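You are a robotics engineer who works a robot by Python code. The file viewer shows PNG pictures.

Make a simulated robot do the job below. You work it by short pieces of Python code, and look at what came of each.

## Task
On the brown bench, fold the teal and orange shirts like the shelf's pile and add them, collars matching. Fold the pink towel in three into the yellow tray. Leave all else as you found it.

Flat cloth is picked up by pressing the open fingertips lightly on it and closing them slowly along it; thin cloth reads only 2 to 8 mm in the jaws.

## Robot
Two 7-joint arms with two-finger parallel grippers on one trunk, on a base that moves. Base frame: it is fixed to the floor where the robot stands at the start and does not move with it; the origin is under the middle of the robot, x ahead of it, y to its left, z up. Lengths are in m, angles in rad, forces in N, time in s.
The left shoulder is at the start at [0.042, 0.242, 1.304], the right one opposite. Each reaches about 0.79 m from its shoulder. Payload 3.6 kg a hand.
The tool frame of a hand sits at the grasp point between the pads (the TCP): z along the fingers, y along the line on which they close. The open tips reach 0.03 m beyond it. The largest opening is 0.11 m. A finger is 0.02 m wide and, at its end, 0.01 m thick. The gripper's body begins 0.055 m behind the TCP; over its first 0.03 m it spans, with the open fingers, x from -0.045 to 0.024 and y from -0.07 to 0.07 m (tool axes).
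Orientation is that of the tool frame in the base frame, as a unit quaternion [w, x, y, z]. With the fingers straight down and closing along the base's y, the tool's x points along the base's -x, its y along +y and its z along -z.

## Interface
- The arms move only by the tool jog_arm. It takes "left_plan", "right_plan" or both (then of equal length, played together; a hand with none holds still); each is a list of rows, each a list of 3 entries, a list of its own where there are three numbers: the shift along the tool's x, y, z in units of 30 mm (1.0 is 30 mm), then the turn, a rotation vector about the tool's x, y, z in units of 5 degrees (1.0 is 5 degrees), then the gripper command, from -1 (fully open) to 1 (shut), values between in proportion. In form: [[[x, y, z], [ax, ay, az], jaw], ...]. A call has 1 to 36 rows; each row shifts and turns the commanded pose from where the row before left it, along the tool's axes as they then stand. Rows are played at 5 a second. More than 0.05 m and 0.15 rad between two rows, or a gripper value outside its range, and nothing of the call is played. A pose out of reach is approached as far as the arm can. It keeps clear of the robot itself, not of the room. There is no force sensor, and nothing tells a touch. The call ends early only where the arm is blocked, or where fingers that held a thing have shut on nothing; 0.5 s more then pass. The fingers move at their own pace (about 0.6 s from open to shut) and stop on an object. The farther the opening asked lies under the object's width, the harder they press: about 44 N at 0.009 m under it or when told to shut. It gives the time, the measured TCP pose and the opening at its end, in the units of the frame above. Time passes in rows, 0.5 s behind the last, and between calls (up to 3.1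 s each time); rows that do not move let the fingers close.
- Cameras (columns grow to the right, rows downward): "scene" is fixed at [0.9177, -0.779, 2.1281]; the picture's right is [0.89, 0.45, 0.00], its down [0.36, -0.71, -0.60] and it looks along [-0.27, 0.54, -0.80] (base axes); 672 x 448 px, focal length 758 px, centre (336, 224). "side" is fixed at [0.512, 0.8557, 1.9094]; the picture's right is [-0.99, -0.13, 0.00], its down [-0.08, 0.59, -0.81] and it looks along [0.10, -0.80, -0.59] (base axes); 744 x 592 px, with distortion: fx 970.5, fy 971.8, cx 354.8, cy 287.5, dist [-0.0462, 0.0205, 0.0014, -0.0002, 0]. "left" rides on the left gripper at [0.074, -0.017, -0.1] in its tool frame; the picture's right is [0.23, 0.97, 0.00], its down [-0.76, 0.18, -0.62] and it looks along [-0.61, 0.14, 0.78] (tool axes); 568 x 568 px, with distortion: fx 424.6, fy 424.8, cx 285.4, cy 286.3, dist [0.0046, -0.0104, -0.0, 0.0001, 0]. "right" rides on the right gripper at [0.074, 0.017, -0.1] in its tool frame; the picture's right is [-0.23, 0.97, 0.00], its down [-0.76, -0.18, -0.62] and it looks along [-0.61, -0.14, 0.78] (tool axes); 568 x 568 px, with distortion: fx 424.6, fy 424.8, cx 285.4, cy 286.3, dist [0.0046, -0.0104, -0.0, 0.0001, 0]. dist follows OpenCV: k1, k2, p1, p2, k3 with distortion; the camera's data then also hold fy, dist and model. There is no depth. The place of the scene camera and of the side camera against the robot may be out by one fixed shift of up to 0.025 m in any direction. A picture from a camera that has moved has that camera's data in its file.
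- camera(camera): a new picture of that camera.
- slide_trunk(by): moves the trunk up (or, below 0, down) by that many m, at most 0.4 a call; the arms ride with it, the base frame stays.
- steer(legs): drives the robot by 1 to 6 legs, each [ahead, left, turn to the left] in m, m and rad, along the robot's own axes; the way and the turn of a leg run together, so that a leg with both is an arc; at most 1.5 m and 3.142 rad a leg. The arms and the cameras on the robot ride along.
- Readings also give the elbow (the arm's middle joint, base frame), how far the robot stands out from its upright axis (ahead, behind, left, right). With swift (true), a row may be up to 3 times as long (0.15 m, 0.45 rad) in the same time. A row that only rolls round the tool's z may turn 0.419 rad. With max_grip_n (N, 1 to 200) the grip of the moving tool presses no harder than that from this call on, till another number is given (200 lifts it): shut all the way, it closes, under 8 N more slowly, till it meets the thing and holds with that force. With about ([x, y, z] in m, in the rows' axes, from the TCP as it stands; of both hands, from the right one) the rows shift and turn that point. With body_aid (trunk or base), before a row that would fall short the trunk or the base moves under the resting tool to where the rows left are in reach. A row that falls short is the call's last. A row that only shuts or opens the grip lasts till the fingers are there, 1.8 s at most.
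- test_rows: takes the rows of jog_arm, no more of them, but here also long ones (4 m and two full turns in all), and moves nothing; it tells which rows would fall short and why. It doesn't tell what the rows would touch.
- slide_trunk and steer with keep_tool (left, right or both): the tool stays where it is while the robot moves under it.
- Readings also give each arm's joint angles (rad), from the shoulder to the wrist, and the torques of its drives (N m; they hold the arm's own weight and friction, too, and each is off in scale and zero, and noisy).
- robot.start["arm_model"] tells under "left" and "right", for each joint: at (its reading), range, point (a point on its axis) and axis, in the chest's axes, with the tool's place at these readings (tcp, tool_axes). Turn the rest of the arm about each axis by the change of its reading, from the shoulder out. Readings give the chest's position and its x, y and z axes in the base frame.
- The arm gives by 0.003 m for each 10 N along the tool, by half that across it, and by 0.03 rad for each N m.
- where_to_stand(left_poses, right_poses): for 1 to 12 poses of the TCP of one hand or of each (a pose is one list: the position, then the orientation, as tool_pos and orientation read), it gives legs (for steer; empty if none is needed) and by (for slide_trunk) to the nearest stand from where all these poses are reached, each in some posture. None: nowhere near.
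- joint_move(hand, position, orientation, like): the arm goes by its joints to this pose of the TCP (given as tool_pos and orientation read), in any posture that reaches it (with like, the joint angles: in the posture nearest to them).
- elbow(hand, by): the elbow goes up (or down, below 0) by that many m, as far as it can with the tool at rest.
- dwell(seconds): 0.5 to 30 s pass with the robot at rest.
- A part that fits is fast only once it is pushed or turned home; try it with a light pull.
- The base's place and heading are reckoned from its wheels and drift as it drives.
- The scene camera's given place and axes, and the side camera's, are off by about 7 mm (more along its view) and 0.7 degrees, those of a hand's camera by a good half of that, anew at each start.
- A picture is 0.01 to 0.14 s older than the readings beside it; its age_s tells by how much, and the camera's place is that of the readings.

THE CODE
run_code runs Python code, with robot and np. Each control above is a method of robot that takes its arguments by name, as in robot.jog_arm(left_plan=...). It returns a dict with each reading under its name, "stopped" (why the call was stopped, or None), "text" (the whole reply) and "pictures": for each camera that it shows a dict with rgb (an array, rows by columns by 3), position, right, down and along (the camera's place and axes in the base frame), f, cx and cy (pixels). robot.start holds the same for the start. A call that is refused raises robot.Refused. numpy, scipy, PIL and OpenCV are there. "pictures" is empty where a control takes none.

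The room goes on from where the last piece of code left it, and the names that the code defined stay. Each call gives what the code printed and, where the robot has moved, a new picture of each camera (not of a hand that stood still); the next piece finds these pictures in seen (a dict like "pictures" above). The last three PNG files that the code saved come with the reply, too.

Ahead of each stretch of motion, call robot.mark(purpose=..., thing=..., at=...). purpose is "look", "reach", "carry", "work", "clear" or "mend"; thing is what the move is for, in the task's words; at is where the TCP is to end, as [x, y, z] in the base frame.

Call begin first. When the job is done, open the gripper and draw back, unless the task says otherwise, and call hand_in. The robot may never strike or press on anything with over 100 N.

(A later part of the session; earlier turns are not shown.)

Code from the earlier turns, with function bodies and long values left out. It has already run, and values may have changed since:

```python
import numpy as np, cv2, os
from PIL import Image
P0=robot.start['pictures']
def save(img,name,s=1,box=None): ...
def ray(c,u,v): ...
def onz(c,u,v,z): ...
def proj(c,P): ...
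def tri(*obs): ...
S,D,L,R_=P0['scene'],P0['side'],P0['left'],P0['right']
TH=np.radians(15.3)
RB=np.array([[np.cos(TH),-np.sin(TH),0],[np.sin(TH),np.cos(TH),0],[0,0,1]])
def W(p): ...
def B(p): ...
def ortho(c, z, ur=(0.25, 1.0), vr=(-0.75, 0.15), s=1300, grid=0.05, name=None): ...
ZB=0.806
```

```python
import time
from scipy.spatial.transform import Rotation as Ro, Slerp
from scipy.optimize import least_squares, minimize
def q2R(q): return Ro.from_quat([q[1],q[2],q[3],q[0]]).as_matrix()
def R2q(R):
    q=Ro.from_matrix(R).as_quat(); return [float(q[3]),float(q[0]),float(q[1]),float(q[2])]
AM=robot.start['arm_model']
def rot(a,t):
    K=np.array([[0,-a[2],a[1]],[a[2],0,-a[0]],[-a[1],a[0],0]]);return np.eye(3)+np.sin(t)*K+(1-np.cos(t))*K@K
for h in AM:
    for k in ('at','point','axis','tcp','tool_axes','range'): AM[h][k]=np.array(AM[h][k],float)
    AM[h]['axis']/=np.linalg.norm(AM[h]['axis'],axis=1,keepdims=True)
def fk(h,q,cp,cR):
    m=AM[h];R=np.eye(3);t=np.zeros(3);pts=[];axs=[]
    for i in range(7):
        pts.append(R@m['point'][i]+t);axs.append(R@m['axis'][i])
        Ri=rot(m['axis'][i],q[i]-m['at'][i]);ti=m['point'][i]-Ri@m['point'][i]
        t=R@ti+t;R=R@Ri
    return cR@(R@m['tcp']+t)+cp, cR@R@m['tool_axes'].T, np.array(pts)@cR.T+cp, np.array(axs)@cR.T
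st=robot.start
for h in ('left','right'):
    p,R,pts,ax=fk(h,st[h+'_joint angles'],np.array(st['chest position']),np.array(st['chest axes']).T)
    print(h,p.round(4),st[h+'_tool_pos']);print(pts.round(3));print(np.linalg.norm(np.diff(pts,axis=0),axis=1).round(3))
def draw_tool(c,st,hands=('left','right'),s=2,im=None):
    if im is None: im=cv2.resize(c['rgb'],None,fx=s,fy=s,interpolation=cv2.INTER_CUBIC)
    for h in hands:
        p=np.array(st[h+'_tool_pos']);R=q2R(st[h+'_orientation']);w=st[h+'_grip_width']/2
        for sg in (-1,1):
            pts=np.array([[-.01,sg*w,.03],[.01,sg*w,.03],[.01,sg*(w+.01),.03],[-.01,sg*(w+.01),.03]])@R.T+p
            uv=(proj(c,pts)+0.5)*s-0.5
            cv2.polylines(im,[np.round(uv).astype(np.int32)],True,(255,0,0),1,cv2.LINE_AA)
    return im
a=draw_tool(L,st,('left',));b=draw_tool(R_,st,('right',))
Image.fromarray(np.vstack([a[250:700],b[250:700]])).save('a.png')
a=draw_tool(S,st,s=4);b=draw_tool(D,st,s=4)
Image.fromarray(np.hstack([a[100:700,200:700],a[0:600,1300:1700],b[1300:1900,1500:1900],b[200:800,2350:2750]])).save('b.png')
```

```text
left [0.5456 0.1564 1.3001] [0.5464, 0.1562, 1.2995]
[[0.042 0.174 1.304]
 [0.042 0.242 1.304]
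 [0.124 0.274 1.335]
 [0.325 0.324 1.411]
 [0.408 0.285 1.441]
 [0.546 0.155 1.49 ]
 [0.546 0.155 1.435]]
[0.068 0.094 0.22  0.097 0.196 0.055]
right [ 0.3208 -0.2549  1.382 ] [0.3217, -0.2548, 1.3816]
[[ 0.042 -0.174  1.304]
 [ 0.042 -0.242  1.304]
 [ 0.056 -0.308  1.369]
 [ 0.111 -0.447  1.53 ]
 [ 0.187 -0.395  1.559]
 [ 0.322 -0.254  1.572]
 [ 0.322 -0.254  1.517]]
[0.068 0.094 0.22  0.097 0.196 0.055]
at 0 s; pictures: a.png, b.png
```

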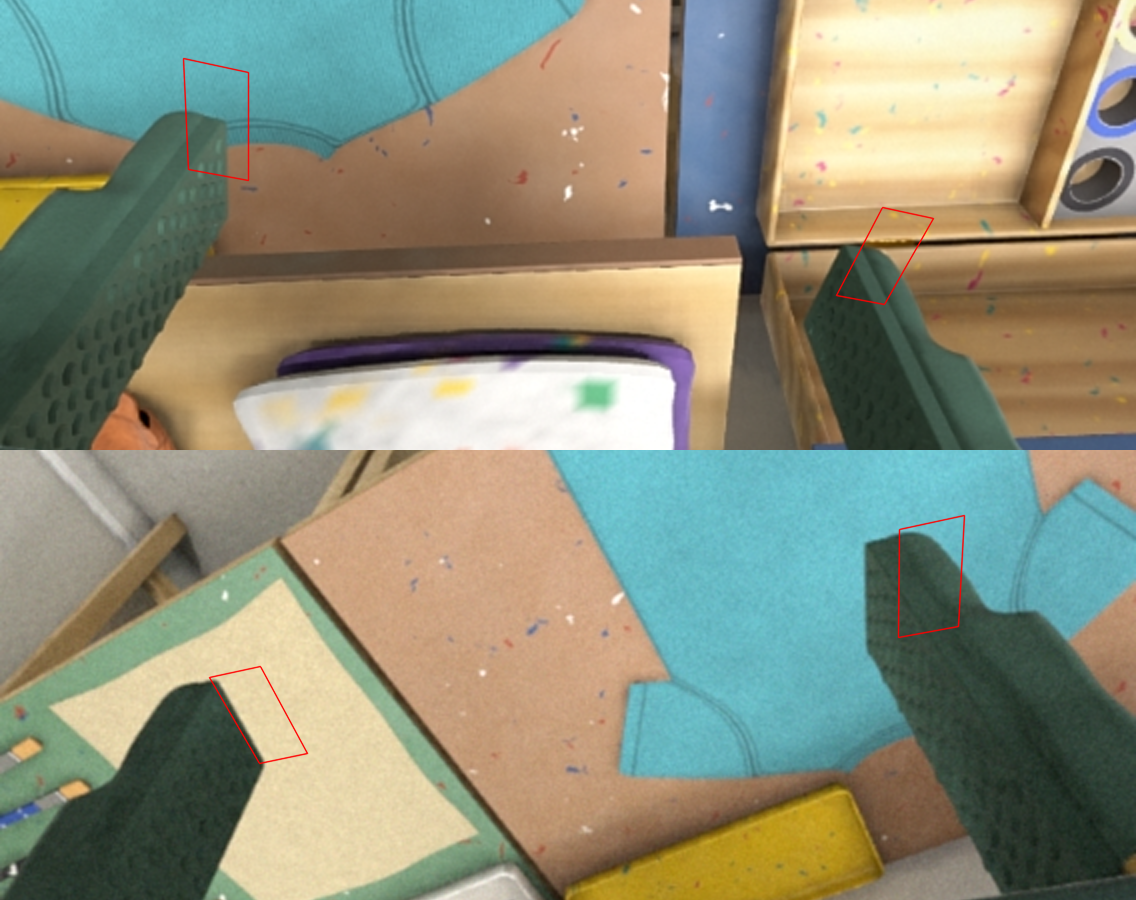

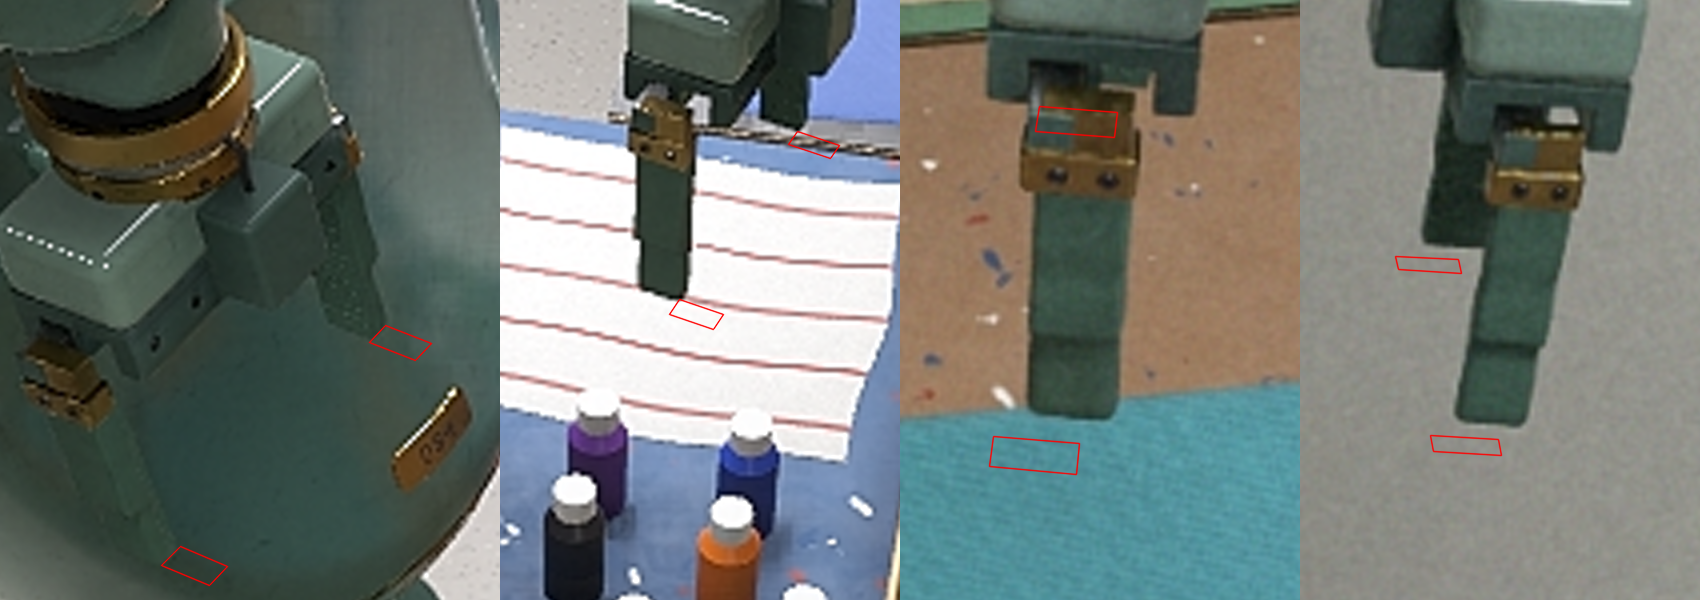

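```python
def o2px(c,col,row): return proj(c,W([1.0-row/1300,0.15-col/1300,0.806]))[0]
F={'right':dict(hemR=(734,872),apR=(735,535),slR=(781,554),apL=(305,536),slL=(259,556),w1=(744,662),w2=(803,665),b1=(848,675),w3=(931,652),r1=(624,880),b2=(776,630),b3=(817,557),wb=(196,747),w4=(250,675),b4=(540,268),r2=(257,268),r3=(232,533),w5=(1021,530),w6=(1016,859),r4=(771,309)),
'left':dict(apL=(293,510),slL=(247,530),b4=(524,241),r2=(244,241),r3=(219,505),r4=(754,283),w7=(147,478),w8=(166,476),w9=(178,526),b5=(132,494),w10=(155,553)),
'scene':dict(hemR=(727,880),hemL=(292,882),apR=(727,538),slR=(773,556),apL=(290,539),slL=(239,559),w1=(737,665),w2=(798,667),b1=(842,679),r1=(616,887),b2=(771,632),b3=(813,559),wb=(179,751),w4=(235,677),r3=(215,533),w7=(143,505),w8=(161,502),w9=(173,553),b5=(127,521),w10=(150,581)),
'side':dict(hemR=(735,874),hemL=(302,871),apR=(738,532),slR=(793,553),w1=(745,661),w2=(804,663),b1=(851,673),w3=(934,651),r1=(620,880),b2=(778,627),b3=(821,554),w5=(1026,529),w6=(1017,860))}
OBS=[(cn,k,o2px(P0[cn],*v)) for cn in F for k,v in F[cn].items()]
def up(x,y,s,ox=0,oy=0): return np.array([(x+.5)/s-.5+ox,(y+.5)/s-.5+oy])
FREE=[('scene','shc',up(66,94,6,430,80)),('side','shc',up(645,1094,2)),('left','shc',up(741,512,2)),
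('scene','green',up(160,141,6,430,80)),('side','green',up(1122,540,5,60,370)),('left','green',up(595,645,2)),
('scene','purp',up(405,288,6,430,80)),('side','purp',up(750,437,5,60,370)),('left','purp',up(506,764,2)),
('scene','yel',up(130,277,6,430,80)),('side','yel',up(1118,357,5,60,370)),('left','yel',up(453,638,2)),
('scene','teal',up(345,118,6,430,80)),('side','teal',up(865,618,5,60,370)),('left','teal',up(638,740,2)),
('scene','pink',up(265,467,6,430,80)),('side','pink',up(890,132,5,60,370)),('left','pink',up(296,733,2)),
('scene','colL',up(874,258,6,430,80)),('side','colL',up(85,684,5,60,370)),('scene','colR',up(878,505,6,430,80)),('side','colR',up(114,331,5,60,370)),
('scene','sh2',up(1033,127,2.2)),('side','sh2',up(562,1024,2)),('left','sh2',up(821,734,2))]
TIPS=[('scene','left',(0,-.062,.029),up(1462,296,4)),('scene','left',(0,.055,.03),up(1583,123,4)),('scene','right',(0,.055,.03),up(555,435,4)),
('side','left',(0,.062,.029),up(1673,1716,4)),('side','right',(0,.062,.029),up(2540,625,4)),('side','right',(0,-.055,.03),up(2506,446,4)),
('right','right',(.009,-.055,.03),up(216,483,2)),('right','right',(-.009,-.055,.03),up(263,563,2)),('right','right',(.009,.055,.03),up(865,344,2)),('right','right',(-.009,.055,.03),up(867,452,2)),
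('left','left',(.009,-.055,.03),up(226,373,2)),('left','left',(-.009,-.055,.03),up(228,468,2)),('left','left',(.009,.055,.03),up(843,497,2)),('left','left',(-.009,.055,.03),up(805,572,2))]
def adj(c,d):
    # d: shift (camera axes), rotvec (camera axes)
    A=np.stack([c['right'],c['down'],c['along']],1);u_,_,vt=np.linalg.svd(A);A=u_@vt
    A2=A@Ro.from_rotvec(d[3:6]).as_matrix()
    o=dict(c);o['position']=c['position']+A@d[:3];o['right'],o['down'],o['along']=A2.T
    return o
names=sorted({k for _,k,_ in OBS});fn=sorted({k for _,k,_ in FREE});CN=['scene','side','left','right']
x0=np.concatenate([np.zeros(24+3+6),[0.80]]+[onz(P0[[c for c,k,_ in OBS if k==n][0]],*[p for c,k,p in OBS if k==n][0],0.8)[:2] for n in names]+[tri(*[(P0[c],*p) for c,k,p in FREE if k==n])[0] for n in fn])
cloth={'hemR','hemL','apR','apL','slR','slL'}
def unpack(x):
    cams={}
    for i,cn in enumerate(CN):
        c=adj(P0[cn],x[6*i:6*i+6])
        c['position']=c['position']+(x[24:27] if i<2 else x[27+3*(i-2):30+3*(i-2)])
        cams[cn]=c
    pts={n:np.array([*x[34+2*i:36+2*i],x[33]+(0.003 if n in cloth else 0)]) for i,n in enumerate(names)}
    o=34+2*len(names)
    pts.update({n:x[o+3*i:o+3*i+3] for i,n in enumerate(fn)})
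    return cams,pts
def res(x):
    cams,pts=unpack(x);r=[]
    for cn,k,p in OBS: r+=list((proj(cams[cn],pts[k])[0]-p)/0.6)
    for cn,k,p in FREE: r+=list((proj(cams[cn],pts[k])[0]-p)/0.9)
    for cn,h,t,p in TIPS:
        P=np.array(st[h+'_tool_pos'])+q2R(st[h+'_orientation'])@np.array(t)+(x[27:30] if h=='left' else x[30:33])
        r+=list((proj(cams[cn],P)[0]-p)/(1.2 if cn in('scene','side') else 3))
    for i in range(4):
        r+=list(x[6*i:6*i+3]/(0.006 if i<2 else 0.004))+list(x[6*i+3:6*i+6]/(0.009 if i<2 else 0.012))
    r+=list(x[24:27]/0.014)+list(x[27:33]/0.0025)
    return np.array(r)
sol=least_squares(res,x0,x_scale=0.01);x=sol.x
print(sol.cost,len(sol.fun));print(x[:24].reshape(4,6).round(4));print(x[24:33].round(4),'bench z',x[33].round(4))
CAM,PT=unpack(x)
for n in ['hemL','hemR','apL','apR','slL','slR']+fn: print(n,B(PT[n]).round(4))
J=sol.jac;print('sd z',np.sqrt(np.linalg.inv(J.T@J)[33,33]))
d=PT['hemL']-PT['hemR'];print(np.degrees(np.arctan2(-d[0],d[1])))
print(sol.fun[2*len(OBS)+2*len(FREE):][:28].round(1))
```

```text
28.91046027789198 239
[[ 0.0012 -0.001   0.0071 -0.0043  0.0013  0.0011]
 [-0.0017 -0.0052  0.001  -0.0055  0.0001 -0.0099]
 [ 0.0061 -0.0051 -0.0052  0.0047 -0.006  -0.0005]
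 [ 0.0055 -0.0027  0.002  -0.001   0.0055  0.0046]]
[ 0.0054  0.0076 -0.0079 -0.0017 -0.0006  0.0011  0.0015  0.0004 -0.0009] bench z 0.7969
hemL [ 0.3349 -0.0754  0.7999]
hemR [ 0.3356 -0.4063  0.7999]
apL [ 0.5971 -0.0739  0.7999]
apR [ 0.5972 -0.4066  0.7999]
slL [ 0.5817 -0.0377  0.7999]
slR [ 0.5825 -0.4436  0.7999]
colL [0.9132 0.0193 1.1556]
colR [ 0.9159 -0.0786  1.1565]
green [0.705  0.0157 1.1659]
pink [ 0.7471 -0.1088  1.1675]
purp [ 0.7796 -0.0256  1.1609]
sh2 [0.7132 0.093  1.2058]
shc [0.6735 0.0748 1.1258]
teal [0.7572 0.0323 1.1684]
yel [ 0.7019 -0.0385  1.1627]
sd z 0.003834873310137571
15.422190665339524
[ 0.4 -1.1 -0.4  0.5 -0.4 -0.2 -0.6 -1.1  0.6 -1.2  0.1  0.1  1.   0.3
  0.8  0.1 -0.5  0.5 -0.5 -1.3  0.7 -0.2  0.7 -0.9 -0.2 -0.  -0.2 -0.1]
at 0 s; pictures: none, as the robot has not moved
```

```python
CAL={cn:(x[6*i:6*i+6].copy()) for i,cn in enumerate(CN)};SHIFT=x[24:27].copy()
ODO=[np.eye(3),np.zeros(3)]   # true = R*told + t
def cam(cn,pic):
    c=adj(pic,CAL[cn])
    if cn in('scene','side'): c['position']=c['position']+SHIFT
    else:
        c['position']=ODO[0]@c['position']+ODO[1]
        for k in('right','down','along'): c[k]=ODO[0]@c[k]
    return c
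TH=np.radians(15.4)
RB=np.array([[np.cos(TH),-np.sin(TH),0],[np.sin(TH),np.cos(TH),0],[0,0,1]])
ZB=0.797;ZS=1.126
def spheres(h,p,R,pts):
    s=[]
    for t in np.linspace(0,1,6): s.append((*(pts[1]*(1-t)+pts[3]*t),0.062))
    for t in np.linspace(0.15,1,7): s.append((*(pts[3]*(1-t)+pts[5]*t),0.056-0.008*t))
    for z in(-.15,-.125): s.append((*(p+R@[0,0,z]),0.04))
    for y in(-.04,0,.04): s.append((*(p+R@[-.005,y,-.085]),0.034))
    s.append((*(p+R@[-.035,0,-.095]),0.025))
    s.append((*(p+R@[.083,-.017 if h=='left' else .017,-.11]),0.022))
    s.append((*(p+R@[0,0,-.03]),0.02));s.append((*(p+R@[0,0,0.01]),0.018))
    return np.array(s)
def drawsph(c,sp,s,im):
    for q in sp:
        d=(q[:3]-c['position'])@c['along']
        if d<0.1: continue
        uv=(proj(c,q[:3])[0]+.5)*s
        cv2.circle(im,(int(uv[0]),int(uv[1])),int(q[3]*c['f']/d*s),(255,0,0),1,cv2.LINE_AA)
ims=[]
for cn in('scene','side'):
    c=cam(cn,P0[cn]);im=cv2.resize(c['rgb'],None,fx=2,fy=2)
    for h in('left','right'):
        p,R,pts,ax=fk(h,st[h+'_joint angles'],np.array(st['chest position']),np.array(st['chest axes']).T)
        drawsph(c,spheres(h,p,R,pts),2,im)
    if cn=='scene':
        for z,r in((0.12,0.27),(0.45,0.18),(0.62,0.14),(0.78,0.11),(0.92,0.07),(1.1,0.16)):
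            a=np.linspace(0,6.3,60);uv=(proj(c,np.stack([r*np.cos(a),r*np.sin(a),a*0+z],1))+.5)*2
            cv2.polylines(im,[uv.astype(np.int32)],False,(255,255,0),1,cv2.LINE_AA)
    Image.fromarray(im).save(cn+'.png')
ortho(cam('right',R_),ZB,name='c.png');
```

```text
at 0 s; pictures: scene.png, side.png, c.png
```

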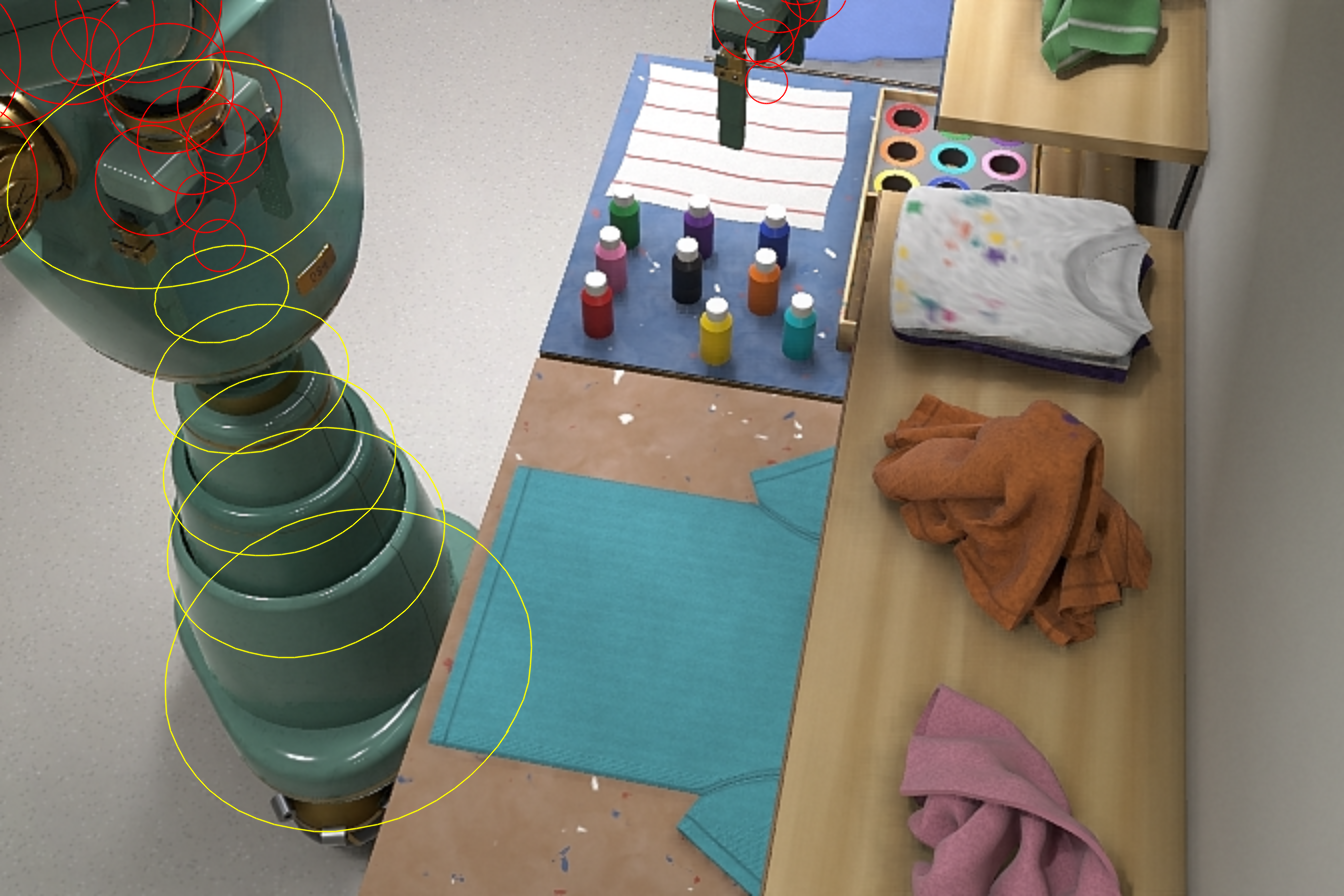

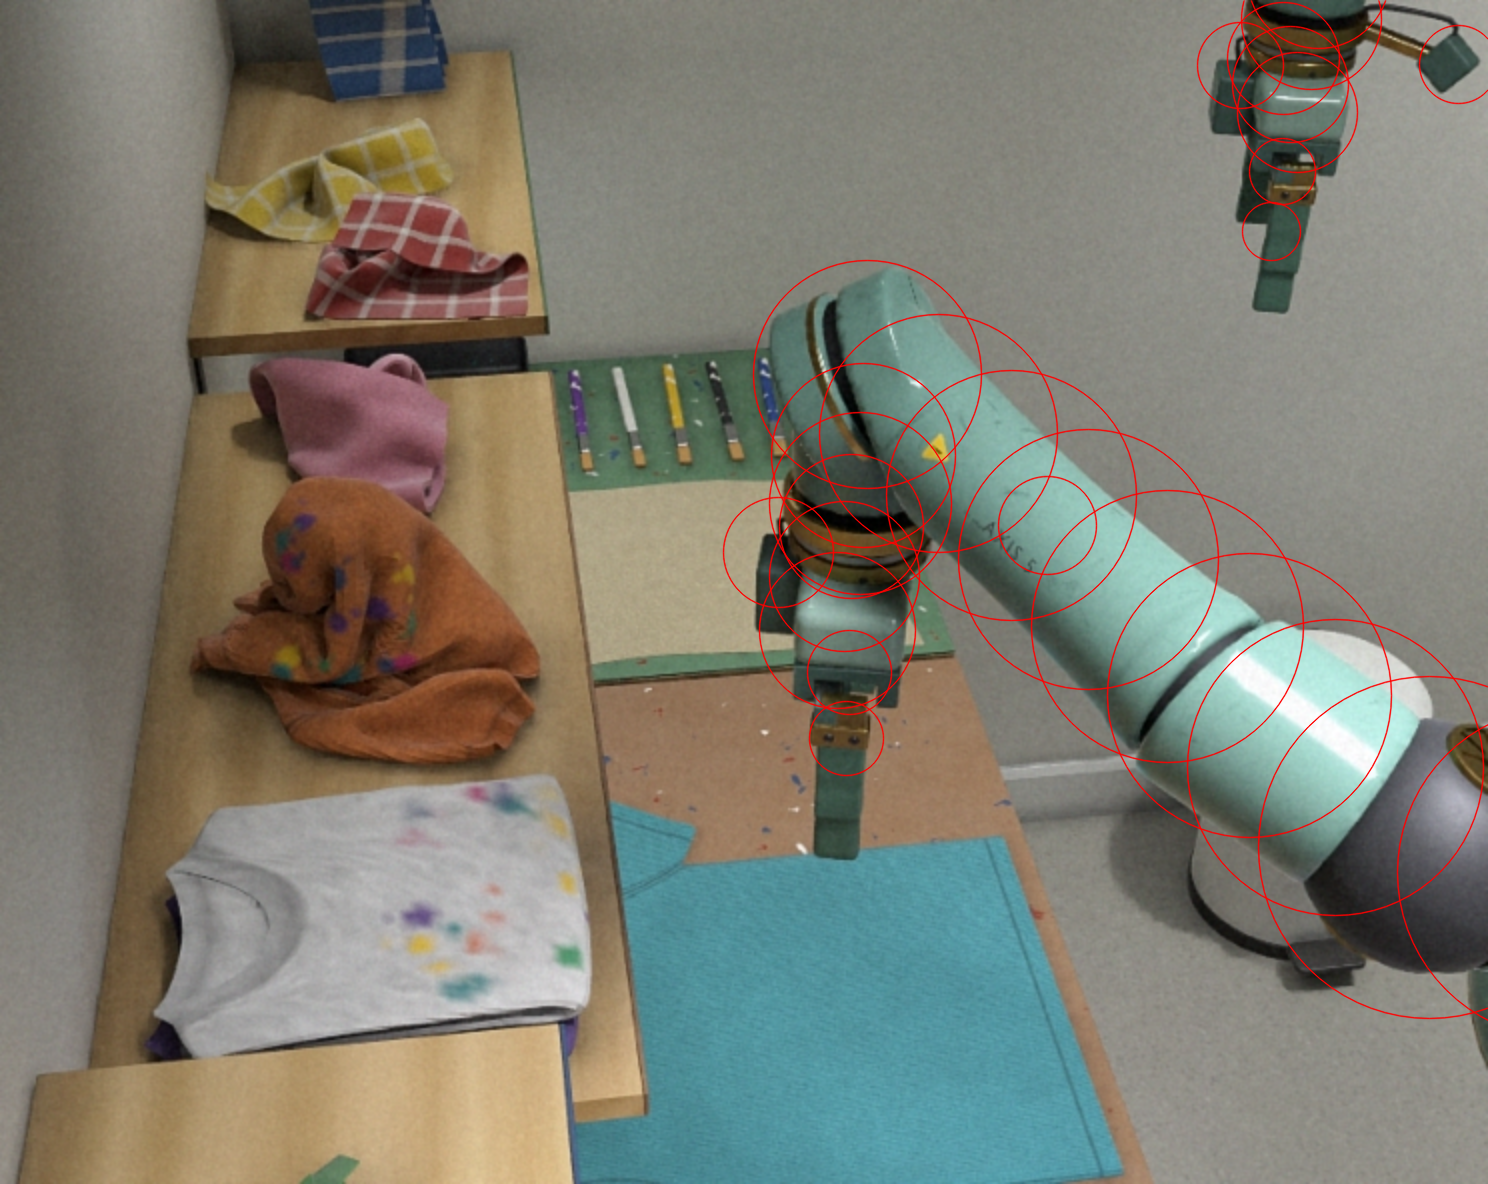

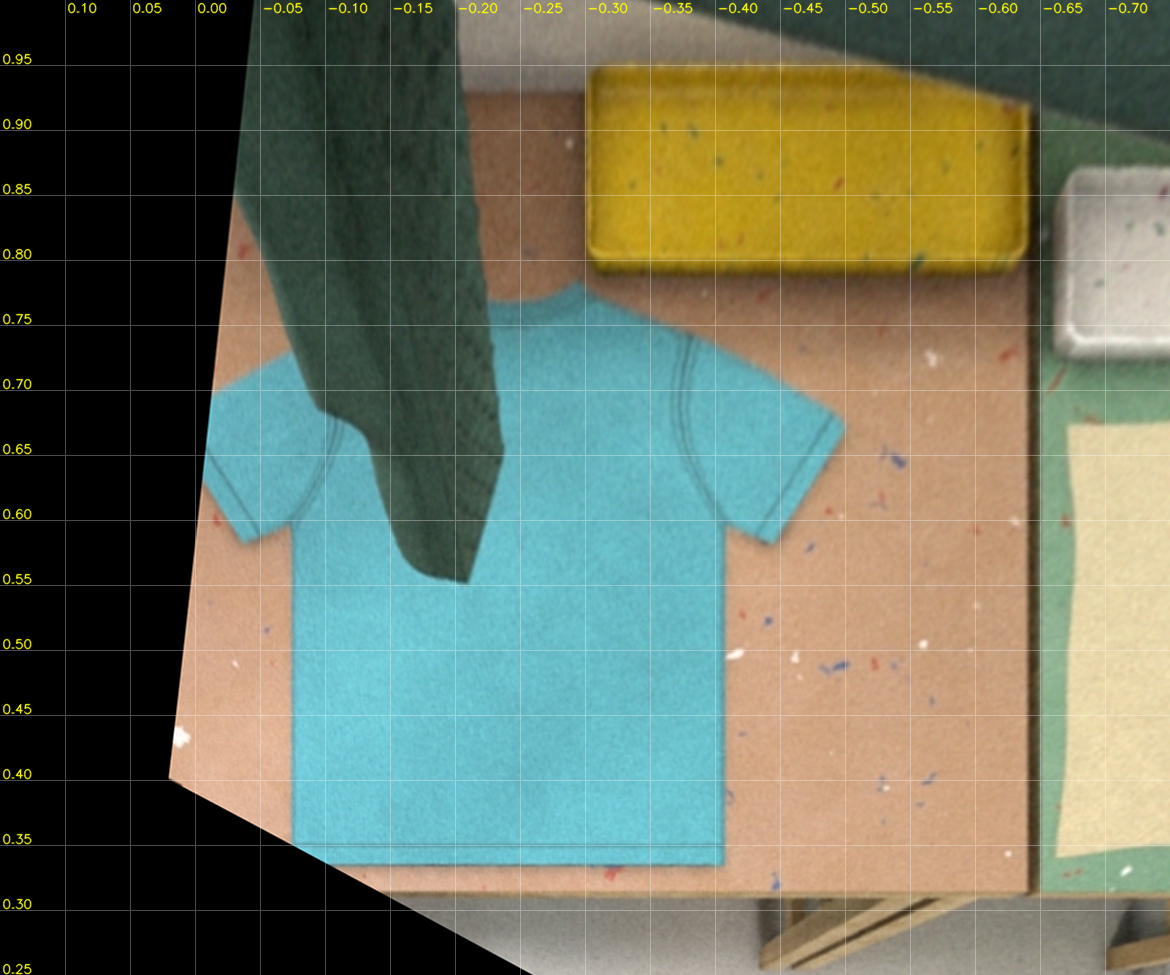

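```python
R0=np.diag([-1.,1,-1])
def Rx(a): return rot([1,0,0],np.radians(a))
def Ry(a): return rot([0,1,0],np.radians(a))
def Rz(a): return rot([0,0,1],np.radians(a))
# pose vector in bench frame: tip u,v,z, spin, tilt(fingers to +u), lean(fingers to +v), head, opening
def PR(w):
    R=Rz(w[6])@Rx(w[5])@Ry(-w[4])@Rz(w[3])@R0
    return np.array(w[:3])-0.03*R[:,2],R
def logR(R): return cv2.Rodrigues(R)[0][:,0]
def ik(h,p,R,q0,cp,cR,it=40,elb=None):
    q=np.array(q0,float);rg=AM[h]['range']
    for i in range(it):
        pp,RR,pts,ax=fk(h,q,cp,cR)
        e=np.r_[p-pp,0.3*logR(R@RR.T)]
        J=np.vstack([np.cross(ax,pp-pts).T,0.3*ax.T])
        Ji=J.T@np.linalg.inv(J@J.T+1e-4*np.eye(6));dq=Ji@e
        if elb is not None and i<it-6:
            Je=np.zeros((3,7));Je[:,:3]=np.cross(ax[:3],pts[3]-pts[:3]).T
            dq+=(np.eye(7)-Ji@J)@(Je.T@elb)*2
        dq*=min(1,0.4/max(1e-9,np.abs(dq).max()))
        q=np.clip(q+dq,rg[:,0],rg[:,1])
        if elb is None and np.linalg.norm(e)<1e-4: break
    pp,RR,pts,ax=fk(h,q,cp,cR)
    return q,np.linalg.norm(np.r_[p-pp,0.3*logR(R@RR.T)]),pts
BOX={'shelf':([0.673,-0.635,1.104],[0.95,0.078,1.127]),'shelfL':([0.712,0.09,1.183],[0.97,0.8,1.207]),'shelfR':([0.66,-1.4,1.17],[0.96,-0.64,1.215]),
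'wall':([0.943,-2,0],[2,2,3]),'bench':([0.313,-1.4,0.76],[0.93,0.8,0.797]),'bottles':([0.33,0.11,0.79],[0.65,0.33,0.885]),'paintbox':([0.66,0.12,0.79],[0.95,0.5,0.99]),'tray':([0.79,-0.64,0.79],[0.93,-0.3,0.825])}
def boxd(sp,lo,hi):
    d=np.maximum(np.maximum(np.array(lo)-sp[:,:3],sp[:,:3]-np.array(hi)),0)
    return np.linalg.norm(d,axis=1)-sp[:,3]
def chestd(sp,cp,cR):
    l=(sp[:,:3]-cp)@cR
    l2=l-np.clip(l,[-0.02,-0.06,-0.28],[0.02,0.06,0.0])
    return np.linalg.norm(l2,axis=1)-0.13-sp[:,3]
def pair(a,b): return (np.linalg.norm(a[:,None,:3]-b[None,:,:3],axis=2)-a[:,None,3]-b[None,:,3]).min()
def chest(bu,bv,hd,z,pitch=3.6):
    return np.array([bu,bv,z])+Rz(hd)@[0.0228,0,0],Rz(hd)@Ry(pitch)
def elbow_at(sh,wr,sg,cR,sw):
    d=np.linalg.norm(wr-sh);a,b=0.314,0.29
    n=(wr-sh)/d
    if d>a+b-0.003: return None,d
    t=(a*a-b*b+d*d)/(2*d);r=np.sqrt(max(a*a-t*t,0))
    dn=np.array([0,0,-1.]);dn-=n*(dn@n);dn/=np.linalg.norm(dn);out=np.cross(dn,n)*(-sg)
    return sh+n*t+r*(np.cos(sw)*dn+np.sin(sw)*out),d
def quick(wl,wr,cp,cR,sw=1.6):
    sp={};reach=[]
    for h,w,sg in(('left',wl,1),('right',wr,-1)):
        p,R=PR(w);sh=cp+cR@[0.0194,sg*0.2417,0];wri=p-0.19*R[:,2]
        e,d=elbow_at(sh,wri,sg,cR,sw);reach.append(d)
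        if e is None: e=(sh+wri)/2
        pts=np.zeros((7,3));pts[1]=sh;pts[3]=e;pts[5]=wri
        sp[h]=spheres(h,p,R,pts)
    al=np.vstack([sp['left'][5:],sp['right'][5:]])
    return max(reach),pair(sp['left'],sp['right']),chestd(al,cp,cR).min(),min(boxd(al,*BOX[k]).min() for k in('shelf','shelfL','bottles'))
z0=ZB+0.003
KEY=[([0.352,-0.39,z0,0,0,0,0,.03],[0.668,-0.473,z0,0,30,0,0,.03]),
([0.352,-0.33,z0+.05,0,0,-15,0,.0],[0.668,-0.33,z0+.12,0,35,-15,0,.0]),
([0.352,-0.28,z0+.01,0,0,-30,0,.0],[0.668,-0.2,z0+.01,0,30,-30,0,.0]),
([0.36,-0.315,z0,0,0,0,0,.03],[0.72,-0.315,z0,0,40,0,0,.03]),
([0.36,-0.15,z0+.15,0,0,-15,0,.0],[0.72,-0.15,z0+.15,0,48,-15,0,.0]),
([0.36,0.0,z0+.015,0,0,-25,0,.0],[0.72,0.0,z0+.015,0,40,-10,0,.0])]
print(elbow_at(np.array([0,.24,1.3]),np.array([.4,.24,1.3]),1,None,1.57))
out=[]
for bu in(0.02,0.05,0.08,0.11):
  for bv in np.arange(-0.36,-0.05,0.04):
    for hd in(0,10,20,30,40):
      for z in(1.1,1.17,1.24,1.3):
        cp,cR=chest(bu,bv,hd,z)
        r=np.array([quick(a,b,cp,cR) for a,b in KEY])
        sc=min(0.6-r[:,0].max(),r[:,1].min(),r[:,2].min())
        out.append((round(sc,3),bu,round(bv,2),hd,z,r[:,0].max().round(3),r[:,1].min().round(3),r[:,2].min().round(3),r[:,3].min().round(3)))
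out.sort(reverse=True)
for o in out[:15]: print([float(a) for a in o])
print(robot.test_rows(left_plan=[[[0,0,1],[0,0,0],-1]]))
```

```text
(array([0.21812   , 0.46587526, 1.29982013]), np.float64(0.4))
[-0.001, 0.05, -0.24, 30.0, 1.1, 0.601, 0.049, 0.002, -0.003]
[-0.006, 0.08, -0.16, 10.0, 1.1, 0.602, 0.059, -0.006, -0.003]
[-0.008, 0.05, -0.28, 40.0, 1.1, 0.59, 0.037, -0.008, -0.003]
[-0.01, 0.08, -0.2, 20.0, 1.17, 0.61, 0.079, -0.009, -0.003]
[-0.011, 0.02, -0.28, 40.0, 1.1, 0.608, 0.053, -0.011, -0.003]
[-0.012, 0.08, -0.12, 0.0, 1.1, 0.612, 0.054, 0.003, -0.003]
[-0.012, 0.05, -0.2, 20.0, 1.1, 0.612, 0.065, 0.011, -0.003]
[-0.013, 0.08, -0.2, 20.0, 1.1, 0.592, 0.046, -0.013, -0.003]
[-0.015, 0.05, -0.28, 40.0, 1.17, 0.608, 0.074, -0.015, -0.003]
[-0.016, 0.08, -0.24, 30.0, 1.17, 0.601, 0.07, -0.016, -0.003]
[-0.018, 0.05, -0.24, 30.0, 1.17, 0.618, 0.083, -0.006, -0.003]
[-0.019, 0.08, -0.24, 30.0, 1.1, 0.583, 0.033, -0.019, -0.003]
[-0.02, 0.08, -0.16, 10.0, 1.17, 0.62, 0.071, -0.001, -0.003]
[-0.02, 0.02, -0.24, 30.0, 1.1, 0.62, 0.067, -0.006, -0.003]
[-0.022, 0.05, -0.32, 40.0, 1.1, 0.622, 0.054, 0.004, -0.003]
{'stopped': None, 'text': 'every row is in reach', 'every row is in reach': '', 'pictures': {}}
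at 0 s; pictures: scene, side
```

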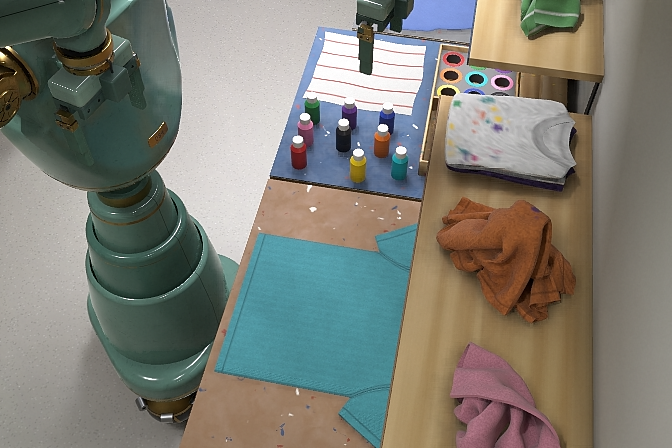

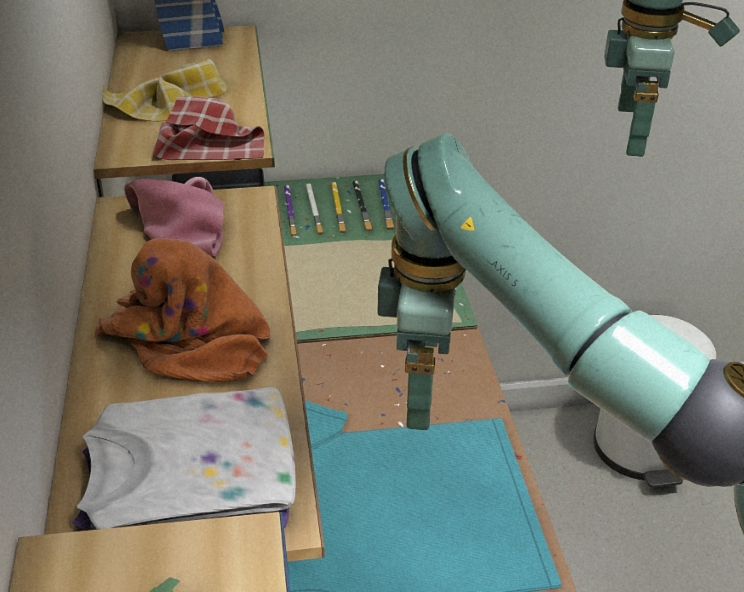

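```python
cS,cD,cL,cR_=[cam(n,P0[n]) for n in('scene','side','left','right')]
print('teal cap',B(tri((cS,*up(882,330,2.2)),(cL,*up(807,163,2)))[0]),'orange cap',B(tri((cS,*up(843,283,2.2)),(cL,*up(928,58,2)))[0]))
for n,(a,b) in dict(red=(655,306),yel=(788,336),teal=(882,330)).items(): print(n,B(onz(cS,*up(a,b,2.2),0.875)).round(3))
a=ortho(cS,1.162,ur=(0.65,0.96),vr=(-0.17,0.11),s=2200);b=ortho(cD,1.162,ur=(0.65,0.96),vr=(-0.17,0.11),s=2200)
Image.fromarray(np.hstack([a,b])).save('a.png')
BOX.pop('bottles');BOX['bottles']=([0.35,0.13,0.79],[0.65,0.33,0.88])
def search(KEY,bus=(0.02,0.05,0.08,0.11),bvs=np.arange(-0.5,0.05,0.03),hds=(0,10,20,30,40),zs=(1.15,1.22,1.3),n=6):
    out=[]
    for bu in bus:
      for bv in bvs:
        for hd in hds:
          for z in zs:
            cp,cR=chest(bu,bv,hd,z)
            r=np.array([quick(a,b,cp,cR) for a,b in KEY])
            sc=min(0.6-r[:,0].max(),r[:,1].min()-.02,r[:,2].min())
            out.append((round(sc,3),bu,round(bv,2),hd,z,r[:,0].max().round(3),r[:,1].min().round(3),r[:,2].min().round(3),r[:,3].min().round(3)))
    out.sort(reverse=True)
    for o in out[:n]: print([float(a) for a in o])
    print()
KEY[5]=([0.36,0.0,z0+.015,0,0,-10,0,.0],[0.72,0.0,z0+.015,0,42,0,0,.0])
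search(KEY[:3]);search(KEY[3:])
K2=[([*a[:3],180,*a[4:]],b) for a,b in KEY]
search(K2[:3]);search(K2[3:]);search(K2)
```

```text
teal cap [0.60520505 0.14488618 0.8819    ] orange cap [0.5566936  0.20336847 0.8794    ]
red [0.375 0.139 0.875]
yel [0.514 0.125 0.875]
teal [0.605 0.151 0.875]
[0.034, 0.02, -0.35, 40.0, 1.15, 0.562, 0.078, 0.034, 0.056]
[0.033, 0.02, -0.29, 30.0, 1.15, 0.561, 0.069, 0.033, 0.056]
[0.029, 0.05, -0.2, 10.0, 1.15, 0.563, 0.049, 0.029, 0.056]
[0.023, 0.02, -0.23, 20.0, 1.15, 0.564, 0.053, 0.023, 0.056]
[0.019, 0.05, -0.23, 20.0, 1.15, 0.545, 0.073, 0.019, 0.056]
[0.019, 0.05, -0.23, 10.0, 1.15, 0.581, 0.04, 0.026, 0.056]

[0.022, 0.05, -0.2, 30.0, 1.15, 0.56, 0.068, 0.022, 0.028]
[0.02, 0.05, -0.17, 20.0, 1.15, 0.58, 0.073, 0.036, 0.028]
[0.02, 0.05, -0.26, 40.0, 1.15, 0.562, 0.078, 0.02, 0.028]
[0.019, 0.05, -0.11, 10.0, 1.15, 0.581, 0.053, 0.029, 0.028]
[0.019, 0.05, -0.23, 30.0, 1.15, 0.581, 0.083, 0.031, 0.028]
[0.019, 0.02, -0.26, 40.0, 1.15, 0.581, 0.083, 0.024, 0.028]

[0.023, 0.11, -0.14, 0.0, 1.15, 0.546, 0.043, 0.024, 0.056]
[0.023, 0.11, -0.17, 0.0, 1.22, 0.564, 0.043, 0.028, 0.056]
[0.023, 0.11, -0.17, 0.0, 1.15, 0.538, 0.043, 0.023, 0.056]
[0.023, 0.11, -0.2, 0.0, 1.15, 0.555, 0.043, 0.023, 0.056]
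[0.023, 0.08, -0.2, 10.0, 1.22, 0.567, 0.043, 0.03, 0.056]
[0.023, 0.08, -0.2, 10.0, 1.15, 0.54, 0.043, 0.04, 0.056]

[0.025, 0.08, -0.11, 10.0, 1.15, 0.559, 0.045, 0.035, 0.028]
[0.025, 0.08, -0.17, 20.0, 1.15, 0.559, 0.045, 0.03, 0.028]
[0.023, 0.11, -0.17, 10.0, 1.15, 0.577, 0.045, 0.028, 0.028]
[0.022, 0.11, -0.08, 0.0, 1.15, 0.556, 0.043, 0.022, 0.028]
[0.022, 0.11, -0.11, 0.0, 1.15, 0.574, 0.044, 0.022, 0.028]
[0.022, 0.11, -0.14, 10.0, 1.15, 0.557, 0.045, 0.022, 0.028]

[0.014, 0.11, -0.17, 10.0, 1.15, 0.577, 0.043, 0.014, 0.028]
[0.007, 0.11, -0.14, 0.0, 1.15, 0.593, 0.043, 0.022, 0.028]
[0.005, 0.08, -0.2, 20.0, 1.15, 0.58, 0.043, 0.005, 0.028]
[0.004, 0.11, -0.11, 0.0, 1.15, 0.574, 0.043, 0.004, 0.028]
[0.003, 0.11, -0.23, 20.0, 1.15, 0.584, 0.043, 0.003, 0.028]
[0.003, 0.08, -0.26, 30.0, 1.15, 0.585, 0.043, 0.003, 0.028]
at 0 s; pictures: a.png
```

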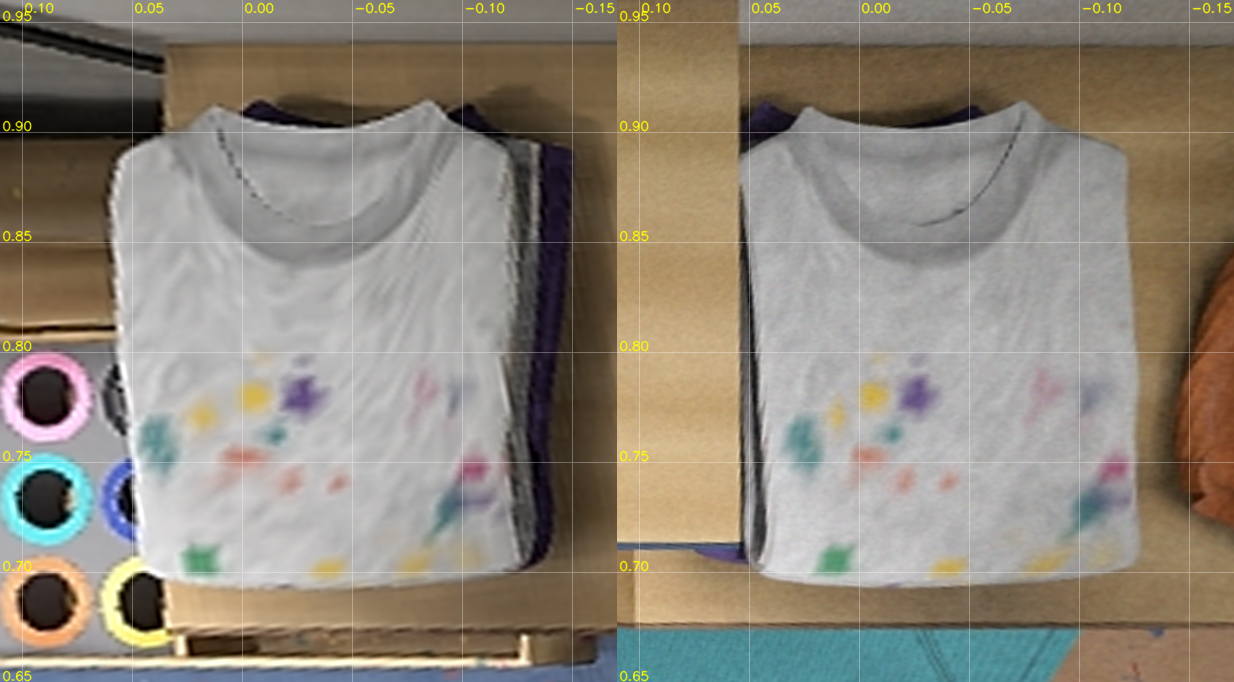

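```python
from scipy.interpolate import PchipInterpolator
print('feet',B(onz(cR_,447/2,148/2,0)).round(3),B(onz(cR_,178/2,318/2,0)).round(3))
ST=dict(robot.start)
def told2B(p,R): return B(ODO[0]@np.array(p)+ODO[1]), RB.T@ODO[0]@R
def B2told(p,R): return ODO[0].T@(W(p)-ODO[1]), ODO[0].T@RB@R
def cur(h): return told2B(ST[h+'_tool_pos'],q2R(ST[h+'_orientation']))
def tip(h):
    p,R=cur(h);return p+0.03*R[:,2]
def curchest(): return told2B(ST['chest position'],np.array(ST['chest axes']).T)
def interp(ws,ns):
    ws=np.array(ws,float);t=np.r_[0,np.cumsum(ns)]
    # zero end slopes
    tt=np.r_[-1,t,t[-1]+1];ww=np.vstack([ws[0],ws,ws[-1]])
    return PchipInterpolator(tt,ww,axis=0)(np.arange(1,t[-1]+1))
def sim(paths,qs,cp,cR,verbose=True,every=3):
    qs={h:np.array(q,float) for h,q in qs.items()};n=len(next(iter(paths.values())));worst={}
    for i in range(n):
        sp={};txt=''
        for h in('left','right'):
            if h in paths:
                p,R=PR(paths[h][i]);qs[h],e,pts=ik(h,p,R,qs[h],cp,cR)
            else:
                p,R,pts,_=fk(h,qs[h],cp,cR);e=0
            sp[h]=spheres(h,p,R,pts)
            if h in paths: txt+=' %s q%s e%.3f el%s d%.2f'%(h[0],np.round(qs[h],1),e,np.round(pts[3],2),np.linalg.norm(pts[5]-pts[1]))
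            for k in BOX:
                d=boxd(sp[h][:-2],*BOX[k]).min()
                if d<worst.get((h,k),(0.05,0))[0]: worst[(h,k)]=(round(float(d),3),i)
            d=chestd(sp[h][5:],cp,cR).min()
            if d<worst.get((h,'chest'),(0.05,0))[0]: worst[(h,'chest')]=(round(float(d),3),i)
            if e>worst.get((h,'err'),(0.002,0))[0]: worst[(h,'err')]=(round(float(e),3),i)
        d=pair(sp['left'],sp['right'])
        if d<worst.get('pair',(0.08,0))[0]: worst['pair']=(round(float(d),3),i)
        if verbose and (i%every==0 or i==n-1): print(i,txt)
    print('close:',worst);return qs
np.set_printoptions(linewidth=200,suppress=True)
cp,cR=chest(0.055,-0.19,20,1.155)
q0={h:ST[h+'_joint angles'] for h in('left','right')};w0={}
for h in q0:
    p,R,_,_=fk(h,q0[h],cp,cR);w0[h]=[*(p+0.03*R[:,2]),20,0,0,0,.11];print(np.round(w0[h],3))
hov=lambda w,d:[w[0],w[1],w[2]+d,*w[3:]]
wl=[w0['left'],hov(KEY[0][0],.04)]+[k[0] for k in KEY];wr=[w0['right'],hov(KEY[0][1],.04)]+[k[1] for k in KEY]
ns=[18,3,6,6,6,6,6]
sim({'left':interp(wl,ns),'right':interp(wr,ns)},q0,cp,cR);
```

```text
feet [ 0.353 -0.604  0.   ] [ 0.355 -1.181  0.   ]
[ 0.514  0.144  1.12  20.     0.     0.     0.     0.11 ]
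[ 0.443 -0.32   1.202 20.     0.     0.     0.     0.11 ]
0  l q[ 2.   0.4 -1.6  1.1  2.7 -2.3  1.6] e0.000 el[0.25 0.23 1.26] d0.54 r q[-0.1  2.3  0.8  2.  -1.4  2.  -3. ] e0.000 el[ 0.31 -0.58  1.38] d0.39
3  l q[ 2.   0.4 -1.6  1.3  2.6 -2.2  1.7] e0.000 el[0.25 0.23 1.25] d0.51 r q[-0.2  2.3  0.7  2.  -1.5  1.9 -2.9] e0.000 el[ 0.32 -0.59  1.36] d0.37
6  l q[ 1.9  0.2 -1.6  1.5  2.5 -2.   1.9] e0.000 el[0.28 0.19 1.24] d0.47 r q[-0.2  2.1  0.6  2.1 -1.7  1.7 -2.8] e0.000 el[ 0.33 -0.62  1.32] d0.35
9  l q[ 1.8 -0.1 -1.6  1.6  2.4 -1.9  2. ] e0.000 el[0.31 0.1  1.22] d0.47 r q[-0.3  2.   0.4  2.1 -1.9  1.5 -2.6] e0.000 el[ 0.34 -0.64  1.27] d0.34
12  l q[ 1.7 -0.4 -1.6  1.4  2.2 -1.8  2.1] e0.025 el[0.32 0.01 1.17] d0.50 r q[-0.5  1.9  0.4  2.1 -2.2  1.2 -2.4] e0.000 el[ 0.35 -0.65  1.23] d0.36
15  l q[ 1.3 -0.4 -1.6  1.2  1.9 -2.   2.2] e0.165 el[0.31 0.   1.07] d0.53 r q[-0.8  1.9  0.4  1.9 -2.3  1.  -2.2] e0.000 el[ 0.37 -0.65  1.2 ] d0.39
18  l q[ 1.1 -0.4 -1.6  1.1  1.7 -2.1  2.1] e0.198 el[ 0.28 -0.01  1.  ] d0.54 r q[-1.   1.9  0.5  1.8 -2.4  0.8 -2. ] e0.000 el[ 0.39 -0.63  1.19] d0.41
21  l q[ 1.  -0.4 -1.6  1.1  1.6 -2.1  2.1] e0.188 el[ 0.27 -0.01  0.99] d0.55 r q[-1.1  2.   0.5  1.8 -2.5  0.8 -1.9] e0.000 el[ 0.4  -0.62  1.18] d0.41
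24  l q[ 1.1 -0.4 -1.5  1.3  1.7 -1.9  2. ] e0.067 el[ 0.29 -0.01  1.02] d0.51 r q[-1.   2.2  0.5  2.  -2.5  1.1 -1.9] e0.000 el[ 0.43 -0.57  1.24] d0.38
27  l q[ 1.1 -0.3 -1.5  1.6  1.6 -1.8  2. ] e0.000 el[0.29 0.03 1.01] d0.47 r q[-1.   2.6  0.6  1.9 -2.4  1.4 -1.9] e0.000 el[ 0.46 -0.46  1.26] d0.40
30  l q[ 1.  -0.1 -1.4  1.7  1.5 -1.6  1.8] e0.000 el[0.26 0.08 0.96] d0.44 r q[-1.2  2.6  0.8  1.6 -2.5  1.6 -2. ] e0.173 el[ 0.48 -0.46  1.23] d0.46
33  l q[ 0.9 -0.1 -1.4  1.7  1.5 -1.6  1.8] e0.000 el[0.25 0.09 0.96] d0.44 r q[-1.2  2.6  0.8  1.5 -2.4  1.6 -1.9] e0.225 el[ 0.48 -0.46  1.23] d0.47
36  l q[ 1.1 -0.4 -1.6  1.4  1.6 -1.9  2. ] e0.000 el[0.28 0.   1.01] d0.50 r q[-1.2  2.6  0.6  1.6 -2.5  1.  -1.5] e0.086 el[ 0.48 -0.46  1.23] d0.45
39  l q[ 1.1 -0.4 -1.6  1.3  1.7 -2.   2.1] e0.033 el[ 0.29 -0.01  1.01] d0.51 r q[-1.2  2.6  0.4  1.7 -2.7  0.8 -1.2] e0.044 el[ 0.48 -0.46  1.22] d0.44
42  l q[ 1.3 -0.1 -1.4  1.8  2.  -2.1  2.2] e0.000 el[0.3  0.1  1.05] d0.42 r q[-1.2  2.6  0.9  1.7 -2.7  1.4 -1.8] e0.074 el[ 0.48 -0.45  1.23] d0.45
45  l q[ 1.3  0.2 -1.2  2.   2.1 -2.1  2.1] e0.000 el[0.27 0.19 1.05] d0.37 r q[-1.2  2.6  1.   1.5 -2.7  1.6 -1.9] e0.201 el[ 0.48 -0.45  1.24] d0.47
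48  l q[ 1.   0.5 -1.2  2.1  1.9 -2.1  1.8] e0.000 el[0.2  0.24 0.99] d0.36 r q[-1.2  2.6  1.   1.4 -2.6  1.4 -1.5] e0.349 el[ 0.48 -0.45  1.23] d0.49
50  l q[ 0.9  0.5 -1.1  2.   1.8 -2.1  1.7] e0.000 el[0.17 0.25 0.97] d0.37 r q[-1.2  2.6  0.9  1.4 -2.6  1.3 -1.4] e0.394 el[ 0.48 -0.45  1.23] d0.50
close: {('left', 'err'): (0.2, 20), ('right', 'shelf'): (-0.017, 50), ('left', 'chest'): (0.013, 30), ('right', 'err'): (0.394, 50), ('right', 'bench'): (0.035, 38), ('left', 'bottles'): (0.048, 50), ('right', 'paintbox'): (0.047, 50)}
at 0 s; pictures: none, as the robot has not moved
```

```python
def armopts(h,w,cp,cR,sws=(0.2,0.6,1.0,1.4,1.8,2.2)):
    sg=1 if h=='left' else -1
    p,R=PR(w);sh=cp+cR@[0.0194,sg*0.2417,0];wri=p-0.19*R[:,2];o=[]
    for sw in sws:
        e,d=elbow_at(sh,wri,sg,cR,sw)
        if e is None: return [],d
        ua=(e-sh)@cR/0.314;ab=np.arcsin(np.clip(sg*ua[1],-1,1))
        bend=np.degrees(np.arccos(np.clip((wri-e)@R[:,2]/0.29,-1,1)))
        pts=np.zeros((7,3));pts[1]=sh;pts[3]=e;pts[5]=wri
        sp=spheres(h,p,R,pts)
        m=min((ab+0.40)*0.3,0.6-d,(d-0.2),(116-bend)*0.003,chestd(sp[5:],cp,cR).min(),min(boxd(sp[:13],*BOX[k]).min() for k in('shelf','bench','bottles')))
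        o.append((m,sp,sw))
    o.sort(key=lambda a:-a[0]);return o[:3],d
def quick2(wl,wr,cp,cR):
    a,da=armopts('left',wl,cp,cR)
    if not a: return 0.6-da
    b,db=armopts('right',wr,cp,cR)
    if not b: return 0.6-db
    return max(min(x[0],y[0],pair(x[1],y[1])-0.015) for x in a for y in b)
def search(KEY,bus=(0.02,0.05,0.08,0.11),bvs=np.arange(-0.5,0.05,0.04),hds=(-10,0,10,20,30,40),zs=(1.15,1.22,1.3),n=6):
    out=[]
    for bu in bus:
      for bv in bvs:
        for hd in hds:
          for z in zs:
            cp,cR=chest(bu,bv,hd,z);r=[]
            for a,b in KEY:
                r.append(round(float(quick2(a,b,cp,cR)),3))
                if r[-1]<-0.03: break
            out.append((min(r),bu,round(float(bv),2),hd,z,r))
    out.sort(reverse=True)
    for o in out[:n]: print(o)
    print()
t=time.time()
search(KEY[:3]);search(KEY[3:]);search(K2[:3]);search(K2[3:]);print(time.time()-t)
```

```text
(-0.002, 0.08, -0.18, -10, 1.15, [0.009, 0.027, -0.002])
(-0.003, 0.11, -0.18, -10, 1.22, [0.006, 0.004, -0.003])
(-0.004, 0.05, -0.42, 40, 1.15, [-0.004, 0.053, 0.003])
(-0.005, 0.11, -0.1, 0, 1.22, [-0.002, -0.005, -0.004])
(-0.005, 0.08, -0.06, -10, 1.15, [-0.005, 0.007, -0.001])
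(-0.005, 0.08, -0.26, 10, 1.22, [-0.005, -0.002, -0.003])

(-0.003, 0.05, -0.06, 10, 1.15, [-0.003, 0.027, 0.046])
(-0.007, 0.08, -0.06, 10, 1.22, [-0.007, 0.001, 0.027])
(-0.009, 0.05, -0.1, 30, 1.15, [-0.009, 0.011, 0.067])
(-0.01, 0.08, -0.06, 20, 1.15, [-0.006, -0.01, 0.025])
(-0.01, 0.05, -0.1, 20, 1.22, [-0.01, 0.022, 0.038])
(-0.01, 0.05, -0.18, 30, 1.3, [-0.006, 0.04, -0.01])

(0.011, 0.08, -0.42, 40, 1.15, [0.011, 0.028, 0.018])
(0.01, 0.08, -0.38, 30, 1.15, [0.018, 0.028, 0.01])
(0.006, 0.11, -0.42, 40, 1.22, [0.006, 0.028, 0.007])
(0.004, 0.11, -0.34, 20, 1.15, [0.004, 0.022, 0.02])
(0.002, 0.11, -0.42, 40, 1.15, [0.002, 0.028, 0.033])
(0.002, 0.08, -0.34, 20, 1.15, [0.024, 0.028, 0.002])

(0.006, 0.11, -0.34, 40, 1.15, [0.008, 0.03, 0.006])
(-0.001, 0.11, -0.3, 30, 1.15, [0.006, 0.03, -0.001])
(-0.002, 0.11, -0.1, -10, 1.15, [0.001, 0.022, -0.002])
(-0.003, 0.05, -0.06, 10, 1.15, [-0.003, 0.019, 0.046])
(-0.004, 0.11, 0.02, -10, 1.15, [-0.004, 0.017, 0.027])
(-0.006, 0.11, -0.14, 40, 1.3, [-0.006, 0.007, 0.054])

14.332536697387695
at 0 s; pictures: none, as the robot has not moved
```

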